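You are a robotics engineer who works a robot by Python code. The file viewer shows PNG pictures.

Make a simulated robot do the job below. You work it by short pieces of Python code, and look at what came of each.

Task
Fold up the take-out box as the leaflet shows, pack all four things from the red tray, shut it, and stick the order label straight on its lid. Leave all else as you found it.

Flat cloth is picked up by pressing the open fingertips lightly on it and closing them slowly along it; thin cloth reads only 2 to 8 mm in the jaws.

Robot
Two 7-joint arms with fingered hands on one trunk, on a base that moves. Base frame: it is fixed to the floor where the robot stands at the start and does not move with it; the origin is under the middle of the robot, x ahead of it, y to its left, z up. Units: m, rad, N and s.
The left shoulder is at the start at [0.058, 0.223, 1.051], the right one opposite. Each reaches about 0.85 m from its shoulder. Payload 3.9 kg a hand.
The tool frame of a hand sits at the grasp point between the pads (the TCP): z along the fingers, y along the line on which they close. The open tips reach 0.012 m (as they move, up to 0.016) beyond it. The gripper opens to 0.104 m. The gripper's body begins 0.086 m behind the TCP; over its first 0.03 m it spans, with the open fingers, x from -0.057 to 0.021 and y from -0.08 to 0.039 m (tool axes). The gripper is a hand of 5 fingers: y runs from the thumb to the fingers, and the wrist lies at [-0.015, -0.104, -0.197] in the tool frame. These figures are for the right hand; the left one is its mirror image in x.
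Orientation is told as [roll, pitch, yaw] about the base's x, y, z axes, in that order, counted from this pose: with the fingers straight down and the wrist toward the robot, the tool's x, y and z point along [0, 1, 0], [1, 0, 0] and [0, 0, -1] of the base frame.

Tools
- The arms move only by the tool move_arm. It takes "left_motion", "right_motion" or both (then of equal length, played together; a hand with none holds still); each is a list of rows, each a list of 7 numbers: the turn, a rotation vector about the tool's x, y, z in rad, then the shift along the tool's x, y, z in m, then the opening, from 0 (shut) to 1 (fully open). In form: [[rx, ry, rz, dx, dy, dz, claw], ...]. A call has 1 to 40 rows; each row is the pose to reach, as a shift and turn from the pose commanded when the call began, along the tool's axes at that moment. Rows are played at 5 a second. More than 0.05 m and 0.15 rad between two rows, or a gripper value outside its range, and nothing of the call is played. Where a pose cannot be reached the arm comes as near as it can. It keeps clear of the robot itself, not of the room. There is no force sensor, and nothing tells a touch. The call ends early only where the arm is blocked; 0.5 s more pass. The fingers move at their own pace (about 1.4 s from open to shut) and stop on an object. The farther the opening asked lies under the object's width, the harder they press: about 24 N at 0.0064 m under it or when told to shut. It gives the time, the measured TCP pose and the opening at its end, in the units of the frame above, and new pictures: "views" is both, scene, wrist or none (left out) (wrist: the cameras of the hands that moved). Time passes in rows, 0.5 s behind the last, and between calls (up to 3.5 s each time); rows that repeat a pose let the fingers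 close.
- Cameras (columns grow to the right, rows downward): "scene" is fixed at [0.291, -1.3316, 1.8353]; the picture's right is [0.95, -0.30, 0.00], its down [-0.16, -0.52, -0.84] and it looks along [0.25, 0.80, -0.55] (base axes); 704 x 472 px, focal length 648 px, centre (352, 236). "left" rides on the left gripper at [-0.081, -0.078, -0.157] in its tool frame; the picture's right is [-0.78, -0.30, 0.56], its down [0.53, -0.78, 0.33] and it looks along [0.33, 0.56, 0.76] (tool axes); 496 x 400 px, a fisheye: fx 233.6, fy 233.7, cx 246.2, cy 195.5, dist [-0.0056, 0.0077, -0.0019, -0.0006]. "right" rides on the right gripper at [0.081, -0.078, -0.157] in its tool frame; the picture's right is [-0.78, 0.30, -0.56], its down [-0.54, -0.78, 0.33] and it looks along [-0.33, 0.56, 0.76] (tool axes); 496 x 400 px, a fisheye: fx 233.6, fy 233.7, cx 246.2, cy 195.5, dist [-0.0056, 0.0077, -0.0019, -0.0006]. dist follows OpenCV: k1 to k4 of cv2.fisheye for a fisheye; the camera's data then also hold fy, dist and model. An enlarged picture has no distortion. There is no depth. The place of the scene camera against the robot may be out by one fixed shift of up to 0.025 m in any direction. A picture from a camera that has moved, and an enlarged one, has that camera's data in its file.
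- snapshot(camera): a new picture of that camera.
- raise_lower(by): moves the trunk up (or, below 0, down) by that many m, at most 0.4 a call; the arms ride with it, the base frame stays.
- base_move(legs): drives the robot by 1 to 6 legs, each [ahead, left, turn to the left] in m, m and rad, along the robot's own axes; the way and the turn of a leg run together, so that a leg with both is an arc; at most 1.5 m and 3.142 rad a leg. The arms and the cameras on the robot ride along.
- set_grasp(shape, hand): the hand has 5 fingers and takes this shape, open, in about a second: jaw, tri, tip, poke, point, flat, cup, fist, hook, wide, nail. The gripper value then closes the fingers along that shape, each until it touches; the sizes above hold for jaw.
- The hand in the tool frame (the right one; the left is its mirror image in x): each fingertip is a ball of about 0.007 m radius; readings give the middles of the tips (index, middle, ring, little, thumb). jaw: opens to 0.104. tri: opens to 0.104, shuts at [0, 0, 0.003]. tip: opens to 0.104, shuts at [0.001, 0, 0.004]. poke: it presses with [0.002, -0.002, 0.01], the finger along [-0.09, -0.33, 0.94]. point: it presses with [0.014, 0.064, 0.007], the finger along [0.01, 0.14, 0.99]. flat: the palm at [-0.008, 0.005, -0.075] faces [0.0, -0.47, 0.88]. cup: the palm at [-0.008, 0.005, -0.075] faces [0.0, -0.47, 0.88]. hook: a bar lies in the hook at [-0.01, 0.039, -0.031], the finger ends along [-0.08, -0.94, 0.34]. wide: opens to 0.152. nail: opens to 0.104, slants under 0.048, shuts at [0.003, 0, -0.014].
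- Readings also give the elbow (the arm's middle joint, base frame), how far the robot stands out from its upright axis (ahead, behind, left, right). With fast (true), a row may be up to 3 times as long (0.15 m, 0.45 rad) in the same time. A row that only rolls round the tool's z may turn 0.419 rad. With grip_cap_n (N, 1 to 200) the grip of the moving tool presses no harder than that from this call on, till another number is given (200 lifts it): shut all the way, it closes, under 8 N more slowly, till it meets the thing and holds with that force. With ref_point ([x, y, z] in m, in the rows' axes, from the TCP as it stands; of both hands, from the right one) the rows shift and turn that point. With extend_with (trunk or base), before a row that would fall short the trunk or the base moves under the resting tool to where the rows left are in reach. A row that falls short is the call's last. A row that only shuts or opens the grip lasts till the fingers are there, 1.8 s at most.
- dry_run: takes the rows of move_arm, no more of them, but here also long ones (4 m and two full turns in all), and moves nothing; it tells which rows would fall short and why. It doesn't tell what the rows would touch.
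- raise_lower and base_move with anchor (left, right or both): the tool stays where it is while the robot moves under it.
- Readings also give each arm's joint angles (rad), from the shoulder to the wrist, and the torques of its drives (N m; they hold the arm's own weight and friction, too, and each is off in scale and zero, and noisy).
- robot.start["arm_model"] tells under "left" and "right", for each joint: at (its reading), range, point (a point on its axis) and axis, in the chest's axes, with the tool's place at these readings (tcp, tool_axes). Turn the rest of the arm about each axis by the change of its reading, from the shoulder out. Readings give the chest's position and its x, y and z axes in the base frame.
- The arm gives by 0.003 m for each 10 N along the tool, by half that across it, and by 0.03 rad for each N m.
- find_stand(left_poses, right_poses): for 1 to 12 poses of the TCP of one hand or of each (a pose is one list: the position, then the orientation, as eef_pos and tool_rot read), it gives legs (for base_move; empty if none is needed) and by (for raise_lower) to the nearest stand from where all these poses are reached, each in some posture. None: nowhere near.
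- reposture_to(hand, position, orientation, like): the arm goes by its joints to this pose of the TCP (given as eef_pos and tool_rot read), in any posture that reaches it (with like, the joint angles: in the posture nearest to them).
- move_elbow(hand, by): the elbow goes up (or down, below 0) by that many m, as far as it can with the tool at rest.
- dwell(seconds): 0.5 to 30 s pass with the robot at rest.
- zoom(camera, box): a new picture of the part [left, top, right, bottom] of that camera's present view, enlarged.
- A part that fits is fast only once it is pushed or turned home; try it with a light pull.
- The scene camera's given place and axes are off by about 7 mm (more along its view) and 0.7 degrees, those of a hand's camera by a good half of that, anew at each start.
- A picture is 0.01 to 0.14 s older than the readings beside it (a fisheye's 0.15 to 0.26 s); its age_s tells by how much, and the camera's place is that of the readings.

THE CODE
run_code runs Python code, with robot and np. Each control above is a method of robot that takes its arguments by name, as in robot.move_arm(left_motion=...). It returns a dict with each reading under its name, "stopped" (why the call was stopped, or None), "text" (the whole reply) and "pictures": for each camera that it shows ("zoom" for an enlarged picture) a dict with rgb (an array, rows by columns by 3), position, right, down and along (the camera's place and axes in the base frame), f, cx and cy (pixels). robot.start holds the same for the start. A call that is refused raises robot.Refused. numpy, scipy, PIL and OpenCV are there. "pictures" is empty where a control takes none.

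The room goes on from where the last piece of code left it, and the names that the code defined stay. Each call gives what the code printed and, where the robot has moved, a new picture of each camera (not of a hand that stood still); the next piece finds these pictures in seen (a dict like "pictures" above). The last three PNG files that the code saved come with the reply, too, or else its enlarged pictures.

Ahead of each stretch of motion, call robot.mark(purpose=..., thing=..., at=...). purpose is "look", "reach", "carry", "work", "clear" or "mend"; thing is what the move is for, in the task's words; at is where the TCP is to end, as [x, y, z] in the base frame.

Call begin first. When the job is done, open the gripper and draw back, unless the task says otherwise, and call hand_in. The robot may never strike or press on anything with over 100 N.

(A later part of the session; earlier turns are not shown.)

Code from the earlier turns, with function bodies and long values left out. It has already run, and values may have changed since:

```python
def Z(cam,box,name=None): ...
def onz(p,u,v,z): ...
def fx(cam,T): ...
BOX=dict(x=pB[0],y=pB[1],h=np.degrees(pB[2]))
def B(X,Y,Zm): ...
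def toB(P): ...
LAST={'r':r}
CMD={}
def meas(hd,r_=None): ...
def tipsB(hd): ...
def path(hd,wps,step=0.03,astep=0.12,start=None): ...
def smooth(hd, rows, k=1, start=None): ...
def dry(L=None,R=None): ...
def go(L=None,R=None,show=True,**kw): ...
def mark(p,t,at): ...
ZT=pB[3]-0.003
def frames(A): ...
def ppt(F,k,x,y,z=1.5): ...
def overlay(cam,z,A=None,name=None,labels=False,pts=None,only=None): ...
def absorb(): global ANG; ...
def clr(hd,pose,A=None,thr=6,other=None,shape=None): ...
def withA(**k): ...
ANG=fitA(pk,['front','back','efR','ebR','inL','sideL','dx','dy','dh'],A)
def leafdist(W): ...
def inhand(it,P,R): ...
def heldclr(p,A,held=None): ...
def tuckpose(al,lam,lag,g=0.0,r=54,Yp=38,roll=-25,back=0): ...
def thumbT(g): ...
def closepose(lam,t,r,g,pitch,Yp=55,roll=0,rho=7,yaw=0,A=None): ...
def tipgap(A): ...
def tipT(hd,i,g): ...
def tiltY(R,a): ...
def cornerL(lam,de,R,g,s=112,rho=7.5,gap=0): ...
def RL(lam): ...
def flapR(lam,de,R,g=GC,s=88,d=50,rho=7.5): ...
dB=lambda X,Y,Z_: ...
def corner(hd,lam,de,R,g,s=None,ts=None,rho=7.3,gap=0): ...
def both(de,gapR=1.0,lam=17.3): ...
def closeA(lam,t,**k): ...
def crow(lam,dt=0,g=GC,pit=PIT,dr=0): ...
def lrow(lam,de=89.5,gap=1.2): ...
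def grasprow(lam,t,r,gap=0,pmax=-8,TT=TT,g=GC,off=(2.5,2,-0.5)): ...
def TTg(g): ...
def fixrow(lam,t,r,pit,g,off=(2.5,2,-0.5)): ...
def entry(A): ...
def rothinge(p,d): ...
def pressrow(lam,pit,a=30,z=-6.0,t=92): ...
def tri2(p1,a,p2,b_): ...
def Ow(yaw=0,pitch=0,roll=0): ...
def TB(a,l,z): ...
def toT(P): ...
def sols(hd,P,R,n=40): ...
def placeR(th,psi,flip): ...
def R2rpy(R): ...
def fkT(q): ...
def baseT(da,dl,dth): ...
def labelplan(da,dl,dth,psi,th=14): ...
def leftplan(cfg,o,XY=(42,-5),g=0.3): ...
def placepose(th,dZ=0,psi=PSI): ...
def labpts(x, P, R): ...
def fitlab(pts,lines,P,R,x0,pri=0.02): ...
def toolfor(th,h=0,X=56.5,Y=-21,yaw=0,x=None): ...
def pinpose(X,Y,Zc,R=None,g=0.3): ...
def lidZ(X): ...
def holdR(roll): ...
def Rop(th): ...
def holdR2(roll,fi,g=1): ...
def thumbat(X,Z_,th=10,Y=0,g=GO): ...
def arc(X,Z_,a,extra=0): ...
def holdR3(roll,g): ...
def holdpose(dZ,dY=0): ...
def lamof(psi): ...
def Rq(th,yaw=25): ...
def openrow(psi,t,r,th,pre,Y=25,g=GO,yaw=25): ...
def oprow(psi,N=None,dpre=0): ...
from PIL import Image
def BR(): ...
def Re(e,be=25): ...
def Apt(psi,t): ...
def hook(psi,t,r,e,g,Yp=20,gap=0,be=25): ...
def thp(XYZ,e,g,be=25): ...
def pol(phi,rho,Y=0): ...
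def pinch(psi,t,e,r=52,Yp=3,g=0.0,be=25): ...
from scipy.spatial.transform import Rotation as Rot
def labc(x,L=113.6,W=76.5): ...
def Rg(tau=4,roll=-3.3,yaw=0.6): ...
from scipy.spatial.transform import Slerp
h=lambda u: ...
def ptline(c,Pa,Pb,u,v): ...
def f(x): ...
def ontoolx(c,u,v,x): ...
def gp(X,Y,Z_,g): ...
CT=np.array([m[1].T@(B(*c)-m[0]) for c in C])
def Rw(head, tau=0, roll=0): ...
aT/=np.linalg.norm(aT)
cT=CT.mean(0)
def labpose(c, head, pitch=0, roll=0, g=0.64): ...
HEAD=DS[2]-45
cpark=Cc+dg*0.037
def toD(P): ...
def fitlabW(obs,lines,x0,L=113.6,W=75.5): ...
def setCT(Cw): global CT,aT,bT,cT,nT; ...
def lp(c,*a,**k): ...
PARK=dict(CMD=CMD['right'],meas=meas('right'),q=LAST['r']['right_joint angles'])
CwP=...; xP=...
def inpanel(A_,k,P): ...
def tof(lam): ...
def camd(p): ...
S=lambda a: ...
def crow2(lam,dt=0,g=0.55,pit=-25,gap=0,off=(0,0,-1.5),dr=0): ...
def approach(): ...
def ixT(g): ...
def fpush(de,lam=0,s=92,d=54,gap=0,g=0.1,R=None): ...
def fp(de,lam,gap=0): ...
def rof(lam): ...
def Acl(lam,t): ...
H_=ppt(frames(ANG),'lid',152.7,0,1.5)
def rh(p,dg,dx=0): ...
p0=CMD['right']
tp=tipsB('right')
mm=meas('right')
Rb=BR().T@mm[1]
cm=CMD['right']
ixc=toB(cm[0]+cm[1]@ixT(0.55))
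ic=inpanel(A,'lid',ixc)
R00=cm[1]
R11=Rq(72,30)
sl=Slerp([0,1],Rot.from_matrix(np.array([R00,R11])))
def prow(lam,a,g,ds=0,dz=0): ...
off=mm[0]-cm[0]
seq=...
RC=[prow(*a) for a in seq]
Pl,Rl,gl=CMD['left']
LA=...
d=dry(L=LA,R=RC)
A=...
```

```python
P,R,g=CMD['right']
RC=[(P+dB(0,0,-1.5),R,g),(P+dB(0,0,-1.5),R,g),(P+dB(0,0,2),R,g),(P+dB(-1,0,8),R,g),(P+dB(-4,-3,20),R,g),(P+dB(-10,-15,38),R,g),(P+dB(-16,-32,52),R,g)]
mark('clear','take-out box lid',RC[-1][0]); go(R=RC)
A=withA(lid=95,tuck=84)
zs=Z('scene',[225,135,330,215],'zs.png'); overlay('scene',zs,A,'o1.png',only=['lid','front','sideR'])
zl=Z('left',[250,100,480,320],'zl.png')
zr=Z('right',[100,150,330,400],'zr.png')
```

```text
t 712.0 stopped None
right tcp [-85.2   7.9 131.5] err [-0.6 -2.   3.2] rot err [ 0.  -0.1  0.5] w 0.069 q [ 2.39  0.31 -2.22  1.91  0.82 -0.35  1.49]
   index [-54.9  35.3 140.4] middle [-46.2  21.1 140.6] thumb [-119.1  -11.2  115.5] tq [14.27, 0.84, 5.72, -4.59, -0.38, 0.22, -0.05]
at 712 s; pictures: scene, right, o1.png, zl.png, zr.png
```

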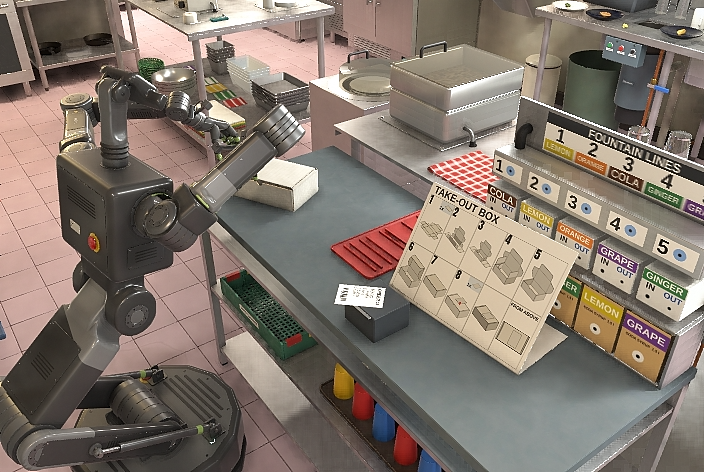

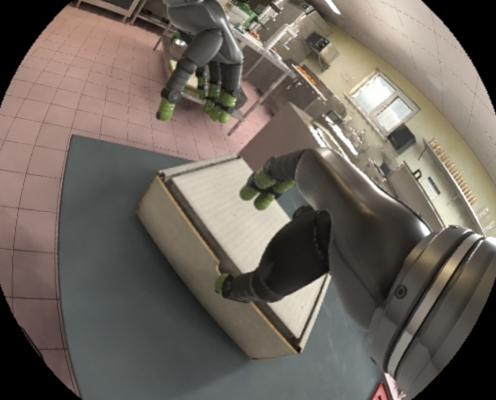

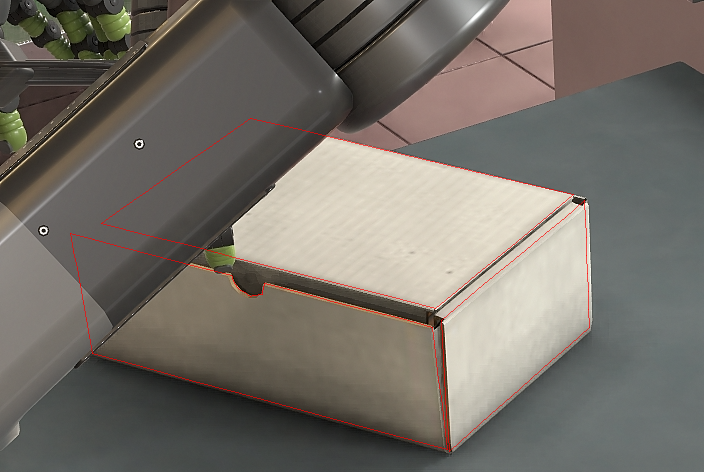

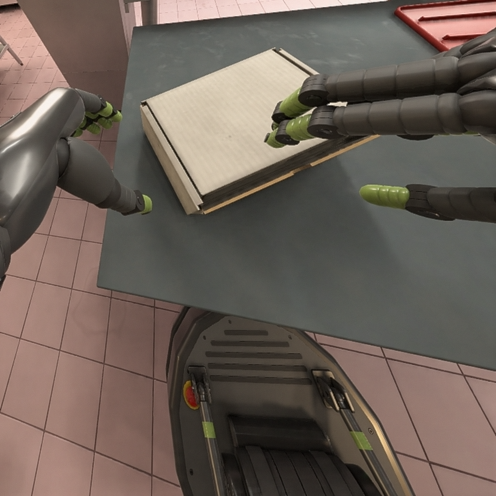

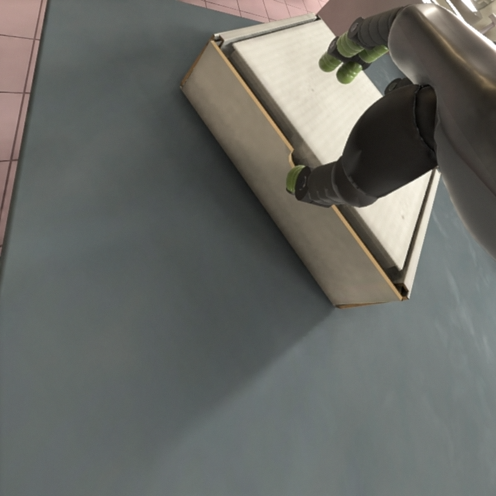

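```python
ANG['lid']=95.5; ANG['tuck']=83
cL=CwP.mean(0); hL=xP[3]; aL=np.array([np.cos(np.radians(hL)),np.sin(np.radians(hL)),0]); bL=np.array([-aL[1],aL[0],0])
Rp=Rw(hL+90,2,-1.5)
Pp=cL-aL*(0.0568-0.024); Pp[2]=ZT+0.0725
ERR=PARK['meas'][0]-PARK['CMD'][0]; print(ERR*1000)
hov=(Pp-ERR+[0,0,0.035],Rp,0.85)
wps=[(B(-130,-110,160),Rq(80,38),0.72,0.045),(np.array([0.655,0.15,ZT+0.17]),Rw(88,0,2),0.85,0.05),(hov[0]+[0,0.05,0.035],Rw(hL+96,2,-1),0.85,0.05),hov+(0.022,)]
RA=smooth('right',path('right',wps,step=0.05,astep=0.12),k=1); print(len(RA))
d=dry(R=RA+[(Pp-ERR,Rp,0.85)])
if d.startswith('every'):
    mark('reach','order label',RA[-1][0]); go(R=RA,grip_cap_n=4)
    zr=Z('right',[150,150,340,350]); Image.fromarray(zr['rgb']).resize((992,992),Image.BICUBIC).save('zr.png')
    zd=Z('scene',[320,255,420,345],'zd.png')
    zs=Z('scene',[225,135,330,215],'zs.png')
```

```text
[ 5.96688219 -0.67310342  1.95374709]
16
every row is in reach
right fingertips at the last pose, as now bent (base frame): [[0.663, -0.099, 0.857], [0.677, -0.106, 0.857], [0.671, -0.154, 0.919], [0.681, -0.159, 0.925], [0.635, -0.178, 0.86]]
t 717.2 stopped None
right tcp [-454.7 -501.2  107.5] err [ 3.8 -5.7  1.9] rot err [-0.1 -0.2  0.3] w 0.0892 q [ 2.51  1.98 -1.87  1.82 -1.35  1.56  2.42]
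   index [-409.9 -476.3  101.6] middle [-402.9 -491.3  101.9] thumb [-504.4 -518.1  106.1] tq [0.9, -10.54, 6.67, 0.68, 0.42, -0.55, 0.01]
at 717 s; pictures: scene, right, zr.png, zd.png, zs.png
```

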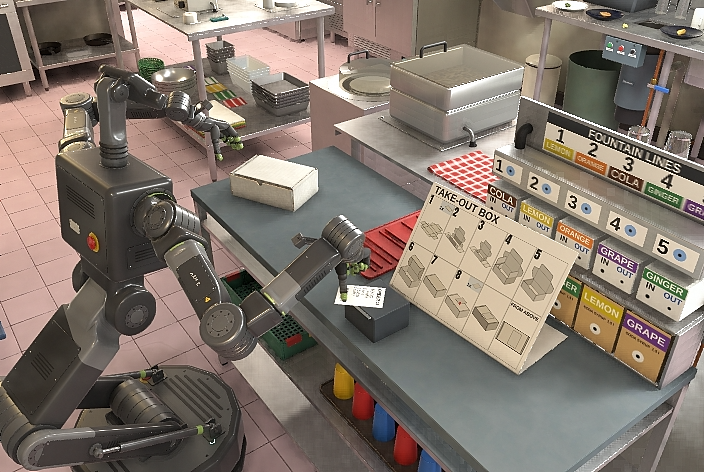

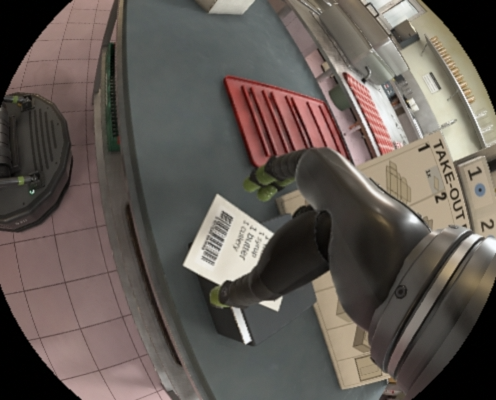

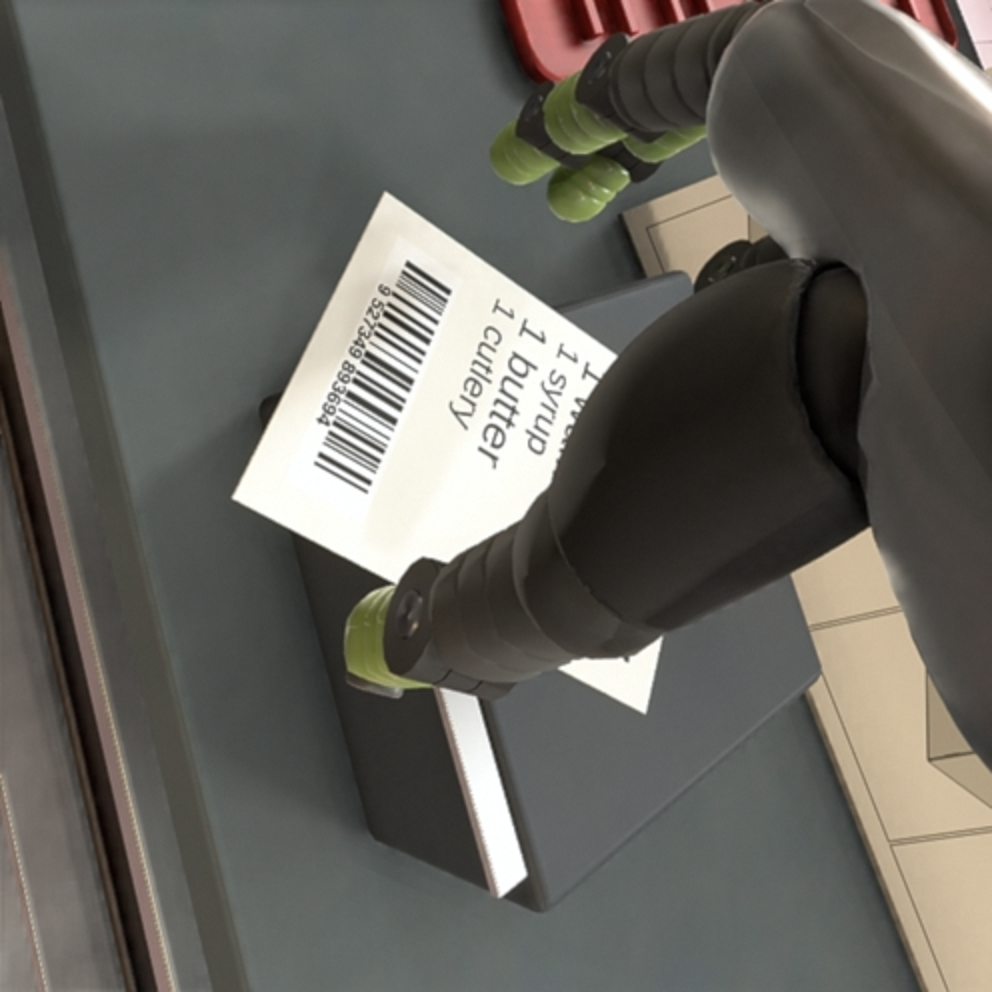

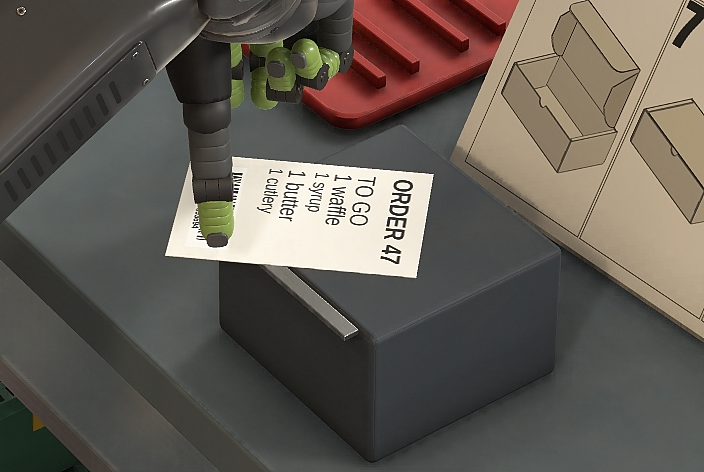

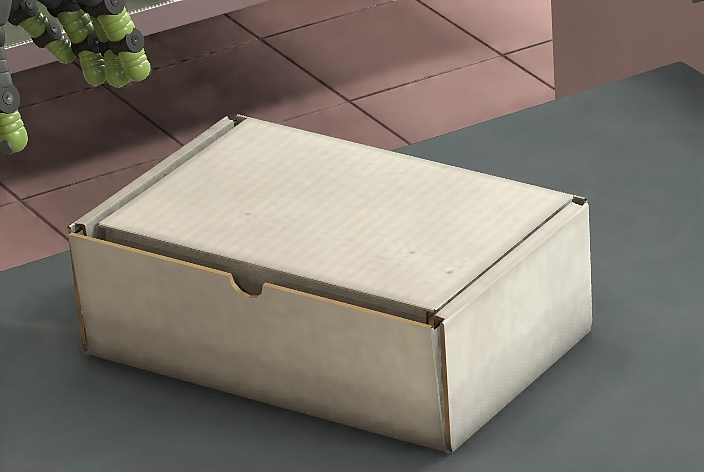

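```python
cr=fx('right',zr); cd=fx('scene',zd)
xP,CwP=fitlabW([(cr,h(386),h(191),2),(cr,h(231),h(497),3),(cr,h(646),h(714),1),(cd,165,255,3),(cd,416,278,1),(cd,433,173,0)],[],xP)
m=meas('right'); print(((CwP-m[0])@m[1]*1000).round(1))
print([((onz(cr,h(u),h(v),ZT+0.0745)-m[0])@m[1]*1000).round(1) for u,v in [(386,191),(231,497),(646,714)]])
print(np.round(np.array(LAST['r']['right_fingertips'])*1000,1), (m[0]-CMD['right'][0])*1000, (m[0]-Pp)*1000)
print('width from right cam',np.linalg.norm(onz(cr,h(386),h(191),ZT+0.0745)-onz(cr,h(231),h(497),ZT+0.0745)))
```

```text
fit [ 6.836e+02 -1.518e+02  8.643e+02 -2.570e+01 -7.000e-01  8.000e-01] res [ 0.7  1.4  1.2 -0.  -0.4 -0.4 -0.3  0.5 -1.  -0.4 -0.6 -0.1]
[[-88.5  39.7  34.5]
 [-87.3 -35.7  37.4]
 [ 25.1  41.4  31.4]
 [ 26.3 -34.1  34.4]]
[array([26.5, 41.9, 30.9]), array([ 27.7, -34.9,  32.8]), array([-87.8, -35.9,  37.3])]
[[  8.9  50.7   4.2]
 [ -7.5  52.3   4.5]
 [-25.1  -7.1 -56. ]
 [-35.4  -7.9 -61.7]
 [  0.6 -52.4   2.7]] [ 6.69996816 -1.25594588  1.90750232] [ 0.73308597 -0.58284247 34.95375523]
width from right cam 0.07682077888580045
at 717 s; pictures: none, as the robot has not moved
```

```python
P,R,_=CMD['right']
Pg=P+R@np.array([0.002,0.003,0])+[0,0,-0.036]
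RA=[(Pg+[0,0,z],R,0.85) for z in (0.024,0.012,0.004,0.0)]+[(Pg,R,g) for g in (0.80,0.74,0.64,0.64,0.64,0.64)]+[(Pg+[0,0,z],R,0.64) for z in (0.002,0.006,0.013,0.022,0.032)]
mark('reach','order label',Pg); go(R=RA)
print(np.round(np.array(LAST['r']['right_fingertips'])*1000,1))
zr=Z('right',[170,150,360,350]); Image.fromarray(zr['rgb']).resize((992,992),Image.BICUBIC).save('zr.png')
zd=Z('scene',[320,255,420,345],'zd.png')
```

```text
t 721.8 stopped None
right tcp [-452.6 -497.5  103.2] err [ 3.7 -4.8  1.8] rot err [-0.1 -0.2  0.3] w 0.0654 q [ 2.48  1.98 -1.85  1.84 -1.34  1.54  2.43]
   index [-415.8 -475.8   97.5] middle [-413.  -492.7   99. ] thumb [-491.6 -511.4  101.6] tq [0.85, -9.33, 6.93, 0.74, 0.39, -0.44, -0.01]
[[  8.5  42.1   4.2]
 [ -8.4  39.1   3.5]
 [-23.8  -7.  -57.9]
 [-35.7  -8.2 -63.1]
 [ -0.1 -41.3   2.6]]
at 722 s; pictures: scene, right, zr.png, zd.png
```

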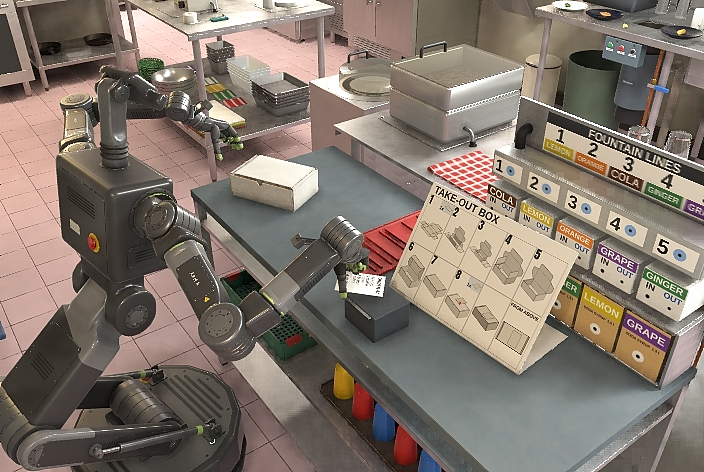

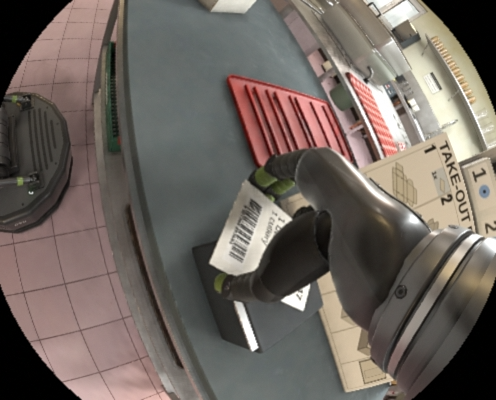

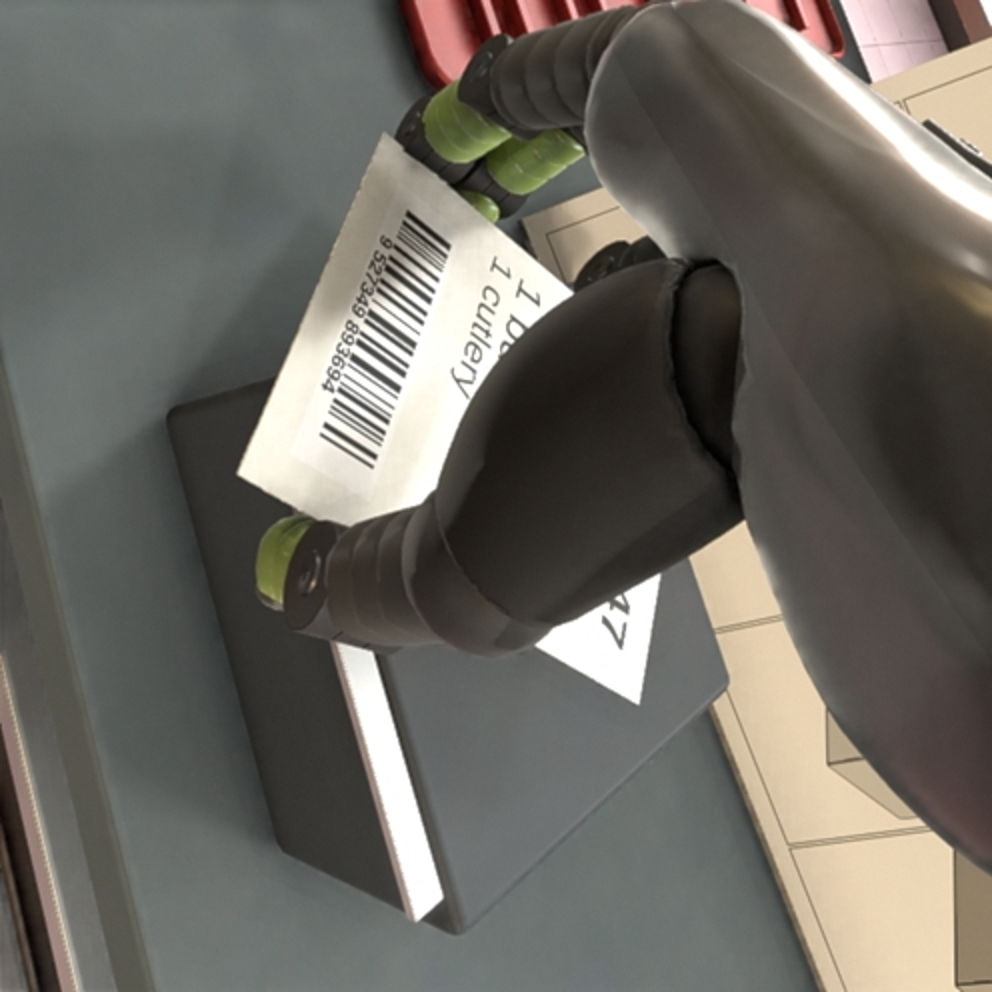

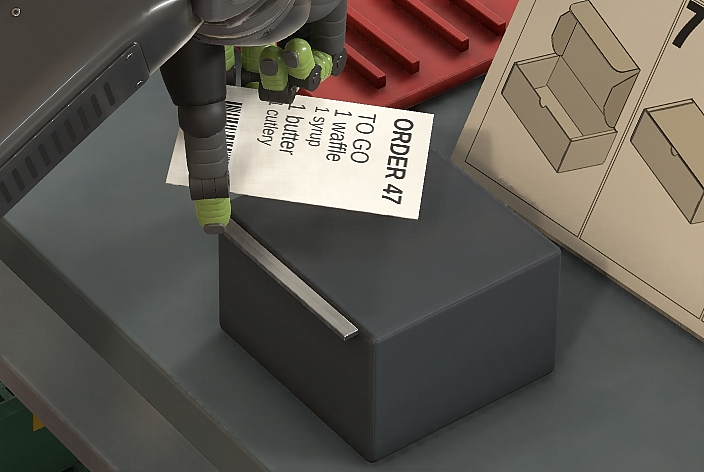

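```python
cr=fx('right',zr); cd=fx('scene',zd)
x,Cw=fitlabW([(cr,h(386),h(132),2),(cr,h(237),h(474),3),(cr,h(638),h(704),1),(cd,166,183,3),(cd,418,219,1),(cd,433,114,0)],[],[*(cpark*1000+[0,0,30]),HEAD,5,0])
setCT(Cw)
zl=Z('left',[260,110,470,320]); Image.fromarray(zl['rgb']).resize((992,992),Image.BICUBIC).save('zl.png')
```

```text
fit [ 685.8 -146.7  898.2  -24.9    4.1    1.7] res [ 0.3  1.4  0.6 -0.1 -0.4 -0.3 -0.4  0.1 -0.6 -0.3  0.  -0.3]
[[-91.9  41.9   0.4]
 [-91.4 -33.4   4.6]
 [ 21.   41.9 -12.1]
 [ 21.5 -33.5  -7.9]]
at 722 s; pictures: zl.png
```

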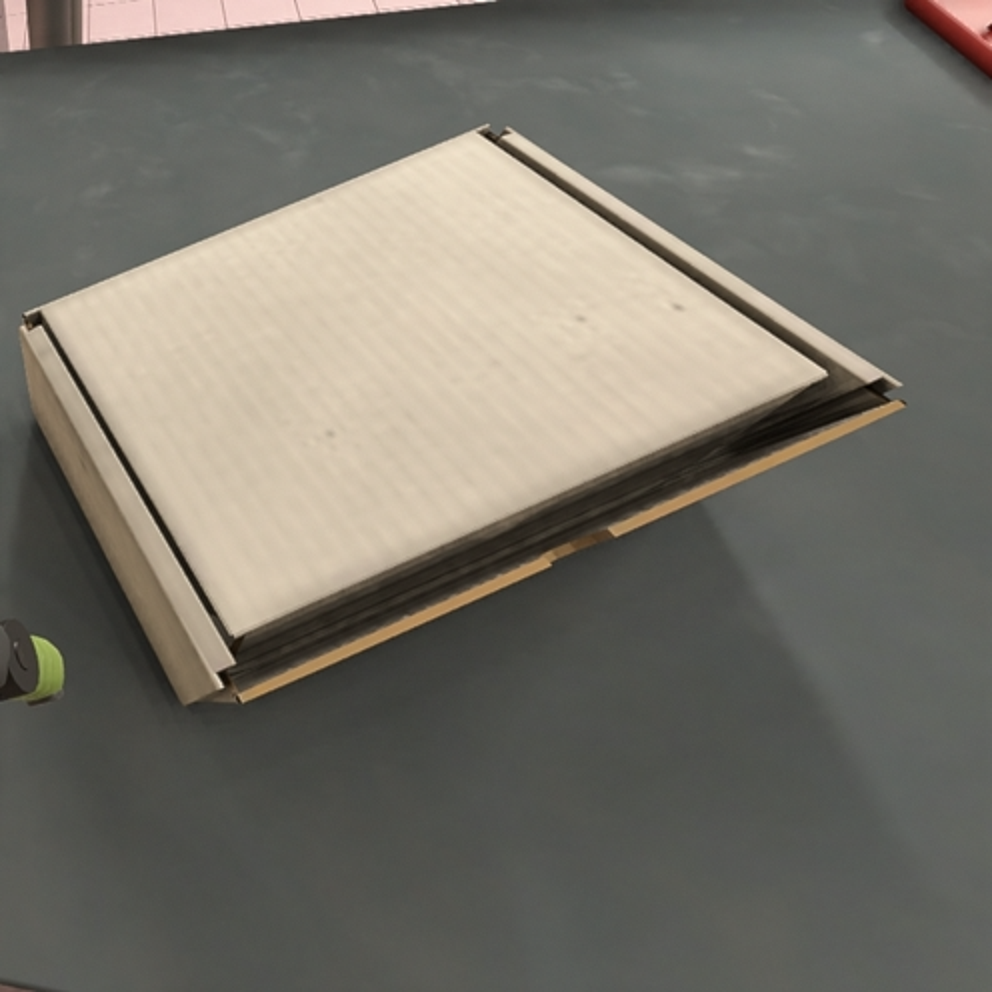

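```python
cl=fx('left',zl); cs=fx('scene',zs)
LC={}
for nm,a,b in [('BL',(42,312),(245,117)),('BR',(476,131),(574,198)),('FL',(232,638),(98,224)),('FR',(828,373),(435,311))]:
    o=tri2(cl,(h(a[0]),h(a[1])),cs,b); LC[nm]=toB(o[0]); print(nm,LC[nm].round(1),o[1])
Lc=np.mean(list(LC.values()),0); ey=(LC['BL']+LC['FL']-LC['BR']-LC['FR']); ex=(LC['BL']+LC['BR']-LC['FL']-LC['FR'])
print(Lc.round(1),'yaw',np.degrees(np.arctan2(-ey[0],ey[1])).round(2),np.degrees(np.arctan2(ex[1],ex[0])).round(2),'slope',np.degrees(np.arctan2(ex[2],ex[0])).round(2))
bh=BOX['h']
# hand pose for laying: tips just over the lid, far right corner touching
def laypose(tau,roll,Zt,X=Lc[0]-1,Y=-21,yaw=0):
    R=Rg(tau,roll,0); a=BR().T@R@aT; R=Rg(tau,roll,yaw-np.degrees(np.arctan2(a[1],a[0])))
    c=B(X,Y,0); P=c-R@cT; P[2]=ZT+Zt/1000; return (P,R,0.64)
for tau in (0,-3,-6):
    p=laypose(tau,0,Lc[2]+12); print(tau,toB(p[0]).round(1),[round(toB(p[0]+p[1]@c)[2]-Lc[2],1) for c in CT])
hov=laypose(-3,0,Lc[2]+12+22)
P0_,R0_,_=CMD['right']
wps=[(P0_+[0,0.04,0.03],Rw(72,2,-1.5),0.64,0.025),(np.array([0.64,0.19,ZT+0.155]),Rw(100,1,0),0.64,0.042),(hov[0]+dB(-25,-70,30),Rg(-1,0,-8),0.64,0.04),(hov[0]+dB(-3,-12,8),hov[1],0.64,0.025),hov+(0.01,)]
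RA=smooth('right',path('right',wps,step=0.042,astep=0.11),k=1); print(len(RA))
pl=(*meas('left')[:2],0.85)
for p in RA[-9:]: print(toB(p[0]).round(0),min(round(toB(p[0]+p[1]@c)[2]) for c in CT),clr('right',p,ANG,thr=15,other=pl))
d=dry(R=RA+[laypose(-3,0,Lc[2]+12)])
```

```text
BL [ 78.4 108.4  81.2] 0.2
BR [  79.7 -108.3   79.7] 1.9
FL [-64.8 108.5  79.4] 0.2
FR [ -65.4 -107.5   79.8] 1.0
[ 7.   0.3 80. ] yaw 0.1 -0.18 slope 0.34
0 [-29.2 -25.2  92. ] [np.float64(11.6), np.float64(7.4), np.float64(24.1), np.float64(19.9)]
-3 [-29.4 -25.2  92. ] [np.float64(6.8), np.float64(2.6), np.float64(25.2), np.float64(21.0)]
-6 [-29.4 -25.2  92. ] [np.float64(2.0), np.float64(-2.2), np.float64(26.2), np.float64(22.1)]
21
[-128. -167.  149.] 144 {}
[-104. -143.  147.] 142 {}
[ -79. -119.  146.] 140 {}
[-59. -96. 143.] 136 {}
[-47. -76. 137.] 129 {}
[-40. -57. 129.] 121 {}
[-34. -41. 123.] 114 {}
[-31. -31. 118.] 109 {}
[-29. -25. 114.] 105 {}
every row is in reach
right fingertips at the last pose, as now bent (base frame): [[0.573, 0.519, 0.88], [0.586, 0.528, 0.879], [0.633, 0.511, 0.939], [0.642, 0.519, 0.944], [0.639, 0.467, 0.88]]
at 722 s; pictures: scene
```

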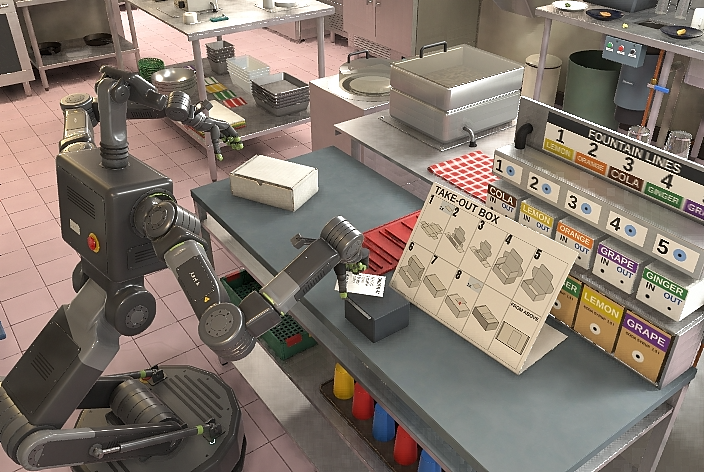

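```python
mark('carry','order label',RA[-1][0]); go(R=RA)
zr=Z('right',[170,150,360,350]); Image.fromarray(zr['rgb']).resize((992,992),Image.BICUBIC).save('zr.png')
zl=Z('left',[320,110,450,230]); Image.fromarray(zl['rgb']).resize((992,992),Image.BICUBIC).save('zl.png')
zs=Z('scene',[250,140,325,200],'zs.png')
```

```text
t 727.1 stopped None
right tcp [-30.  -26.2 114.9] err [-0.6 -1.   0.9] rot err [ 0.  -0.2  0.1] w 0.0654 q [ 1.94  0.02 -1.8   0.7  -0.65  1.4   1.88]
   index [-38.8  15.9 111. ] middle [-21.9  12.9 110.9] thumb [-30.  -67.5 112.3] tq [19.31, 1.77, 5.37, -2.45, 0.73, -0.05, 0.01]
at 727 s; pictures: scene, right, zr.png, zl.png, zs.png
```

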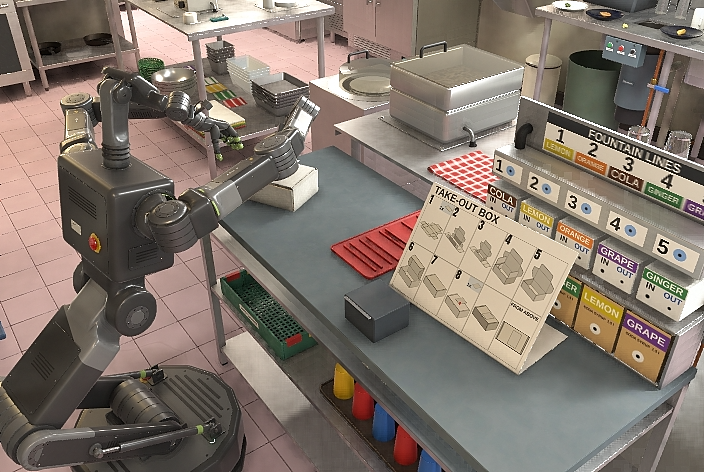

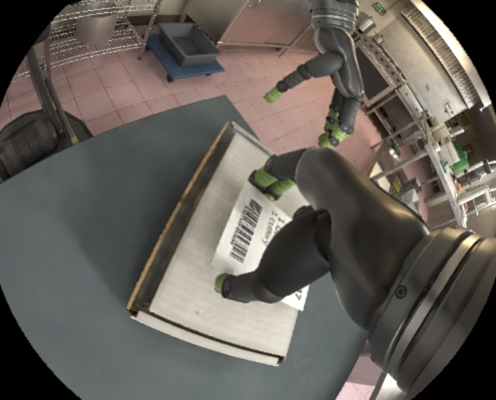

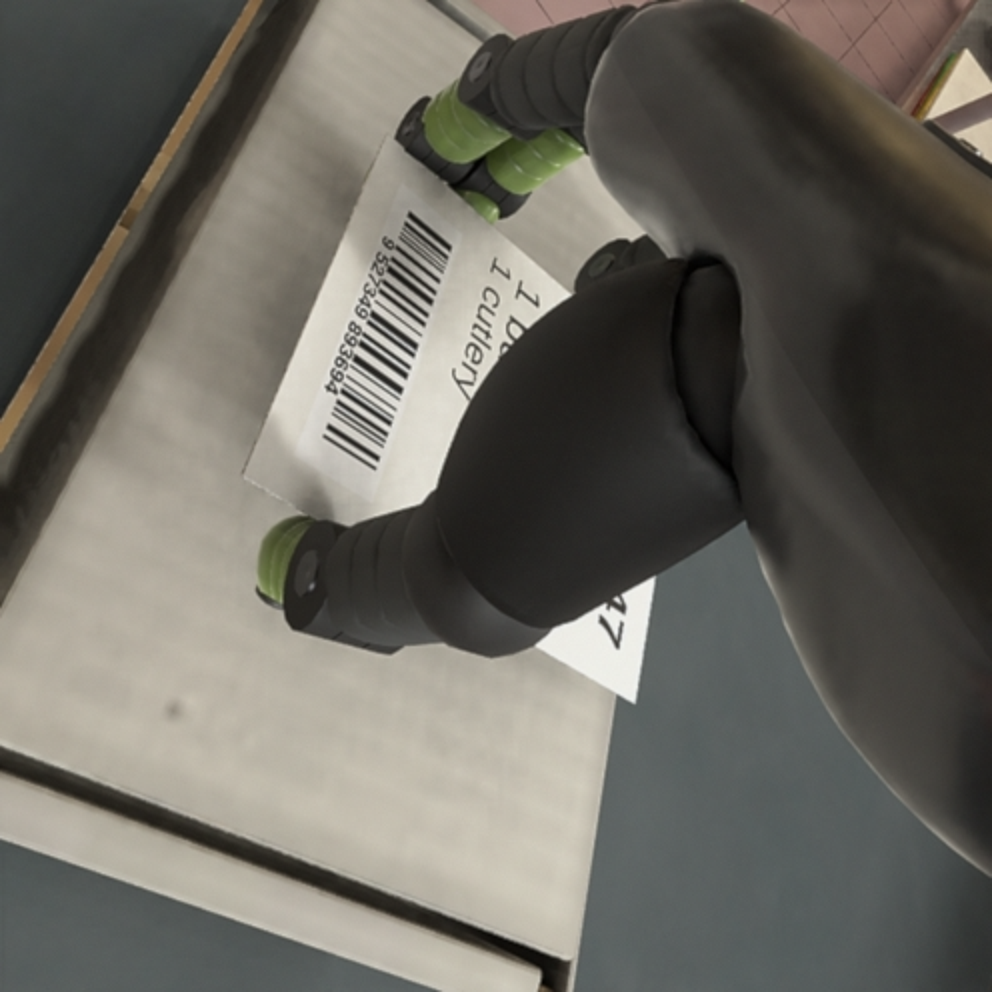

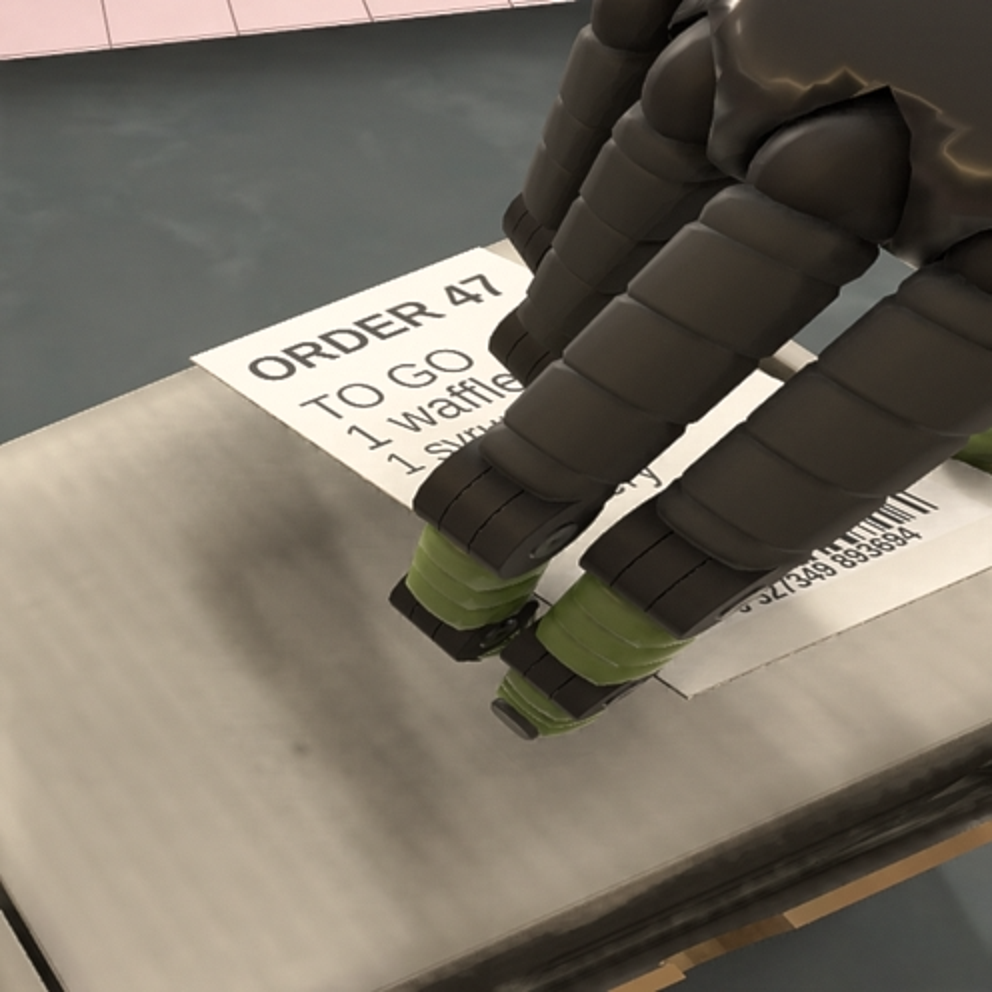

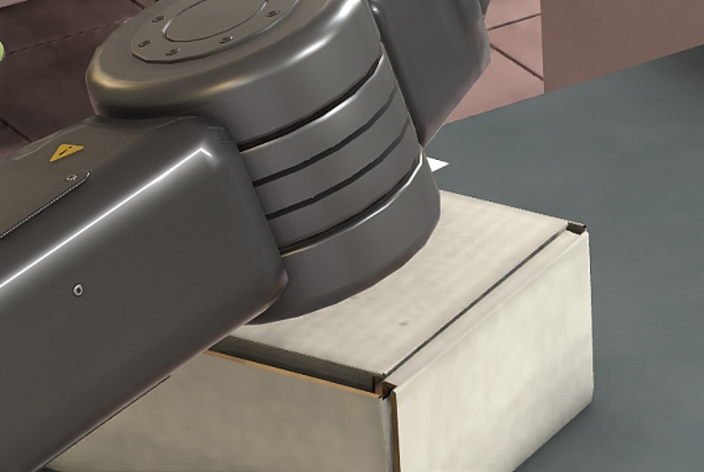

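```python
cr=fx('right',zr); cl=fx('left',zl); cs=fx('scene',zs)
c0=B(6,-21,115)
x,Cw=fitlabW([(cr,h(388),h(133),2),(cr,h(242),h(476),3),(cr,h(635),h(704),1),(cl,h(190),h(358),0),(cl,h(481),h(247),1),(cl,h(689),h(698),2),(cs,448,164,1)],[],[*(c0*1000),BOX['h'],8,0],W=76)
print([toB(c).round(1) for c in Cw],'yaw',x[3]-BOX['h']); setCT(Cw)
print('lid corner by right cam',toB(onz(cr,h(574),h(960),ZT+0.080)).round(1),'front edge',[toB(onz(cr,h(u),h(v),ZT+0.080)).round(1) for u,v in [(318,0),(0,612)]])
```

```text
fit [631.4 524.  906.8  46.3  10.8   2.2] res [-0.2  0.1 -0.1  0.1 -0.5  0.1  0.3  0.1 -0.1  0.1 -0.2 -0.5 -0.4 -0.8]
[array([ 62.3,  15.4, 107.5]), array([ 62.4, -60.6, 104.6]), array([-49.3,  14.4, 128.9]), array([-49.2, -61.5, 126. ])] yaw 0.46939470456054266
[[-92.7  41.4   2.6]
 [-92.7 -34.5   5.7]
 [ 19.8  40.6 -13.1]
 [ 19.8 -35.3 -10.1]]
lid corner by right cam [  79.2 -107.9   80. ] front edge [array([-67. ,  81.1,  80. ]), array([-66.6, -89.6,  80. ])]
at 727 s; pictures: none, as the robot has not moved
```

```python
P,R,g=CMD['right']
Rn=BR()@Rot.from_euler('zy',[-0.4,1.6],degrees=True).as_matrix()@BR().T@R
m=meas('right'); Rm_=BR()@Rot.from_euler('zy',[-0.4,1.6],degrees=True).as_matrix()@BR().T@m[1]
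D_=dB(0.8,1.2,-22.3)
print([toB(m[0]+D_+Rm_@c).round(1) for c in CT])
RA=[(P+D_*a,Rn,g) for a in (0.35,0.65,0.85,0.95,1.0)]
d=dry(R=RA)
if d.startswith('every'):
    mark('carry','order label',RA[-1][0]); go(R=RA)
    zr=Z('right',[170,150,360,350]); Image.fromarray(zr['rgb']).resize((992,992),Image.BICUBIC).save('zr.png')
    zl=Z('left',[320,120,450,240]); Image.fromarray(zl['rgb']).resize((992,992),Image.BICUBIC).save('zl.png')
```

```text
[array([63.2, 15.9, 82.6]), array([ 62.6, -60. ,  79.8]), array([-47.8,  15.8, 107.1]), array([-48.3, -60.2, 104.2])]
every row is in reach
right fingertips at the last pose, as now bent (base frame): [[0.573, 0.521, 0.88], [0.586, 0.53, 0.878], [0.633, 0.513, 0.937], [0.643, 0.521, 0.943], [0.638, 0.469, 0.88]]
t 728.4 stopped None
right tcp [-28.9 -26.8  94. ] err [-0.3 -2.8  2.3] rot err [ 0.1 -0.2  0.6] w 0.0654 q [ 1.9  -0.   -1.81  0.66 -0.66  1.41  1.86]
   index [-37.9  15.3  90.4] middle [-20.9  12.3  89.8] thumb [-28.8 -68.1  91.4] tq [18.73, 2.0, 4.61, -2.17, 0.53, -0.06, 0.08]
at 728 s; pictures: scene, right, zr.png, zl.png
```

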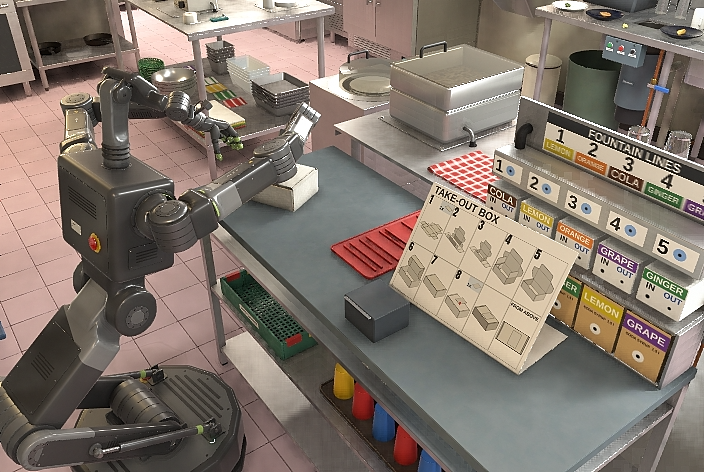

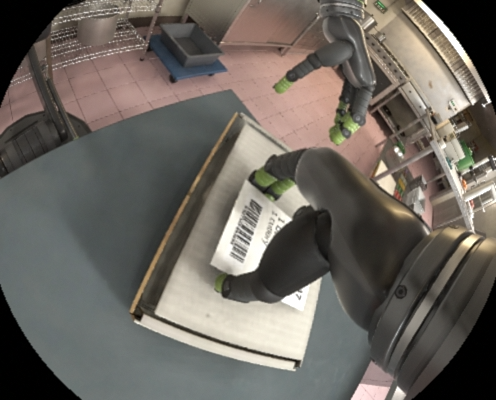

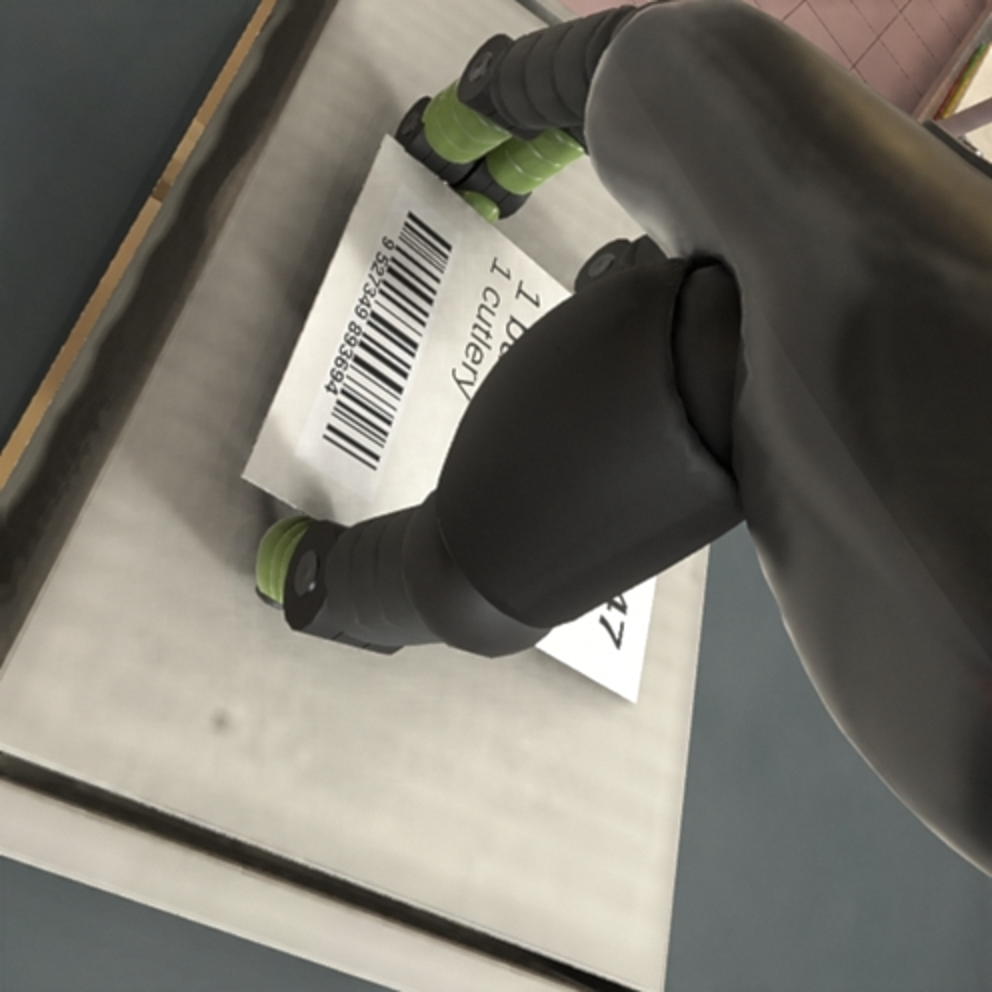

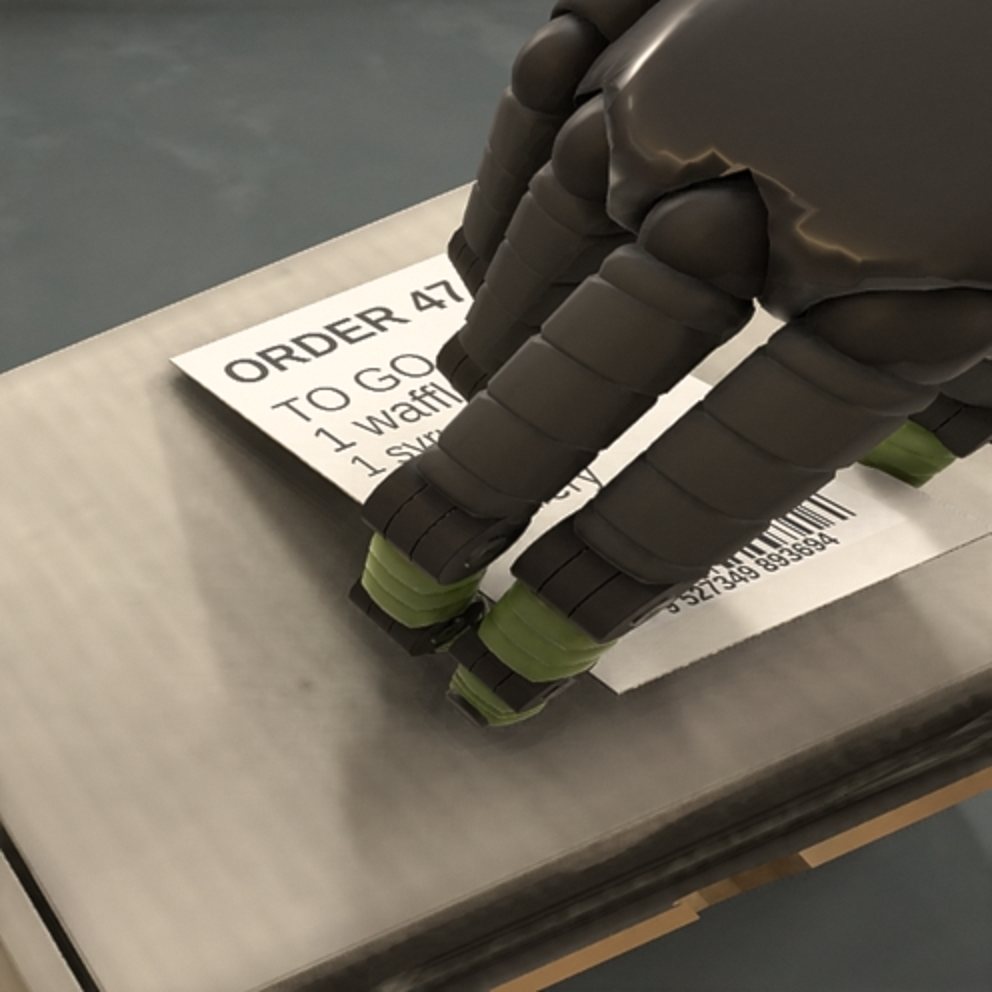

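```python
P,R,g=CMD['right']
P1_=P+dB(0,1.5,-2.0)
RA=[(P1_,R,0.64),(P1_,R,0.64),(P1_+dB(0,2.5,0),R,0.68)]
go(R=RA)
print(np.round(np.array(LAST['r']['right_fingertips'])*1000,1))
zr=Z('right',[170,150,360,350]); Image.fromarray(zr['rgb']).resize((992,992),Image.BICUBIC).save('zr.png')
zl=Z('left',[320,120,450,240]); Image.fromarray(zl['rgb']).resize((992,992),Image.BICUBIC).save('zl.png')
```

```text
t 729.5 stopped None
right tcp [-29.4 -20.5  92.6] err [-0.9 -0.5  2.9] rot err [ 0.1 -0.2  0.6] w 0.0695 q [ 1.9  -0.01 -1.81  0.66 -0.66  1.4   1.87]
   index [-38.5  24.4  89.5] middle [-21.5  18.6  88.6] thumb [-30.  -64.5  89.6] tq [19.62, 1.34, 4.95, -1.7, 0.59, -0.05, 0.05]
[[  8.6  44.9   3.7]
 [ -8.4  39.1   3.3]
 [-23.9  -7.  -56.4]
 [-35.7  -8.2 -63.1]
 [  0.5 -44.    3. ]]
at 730 s; pictures: scene, right, zr.png, zl.png
```

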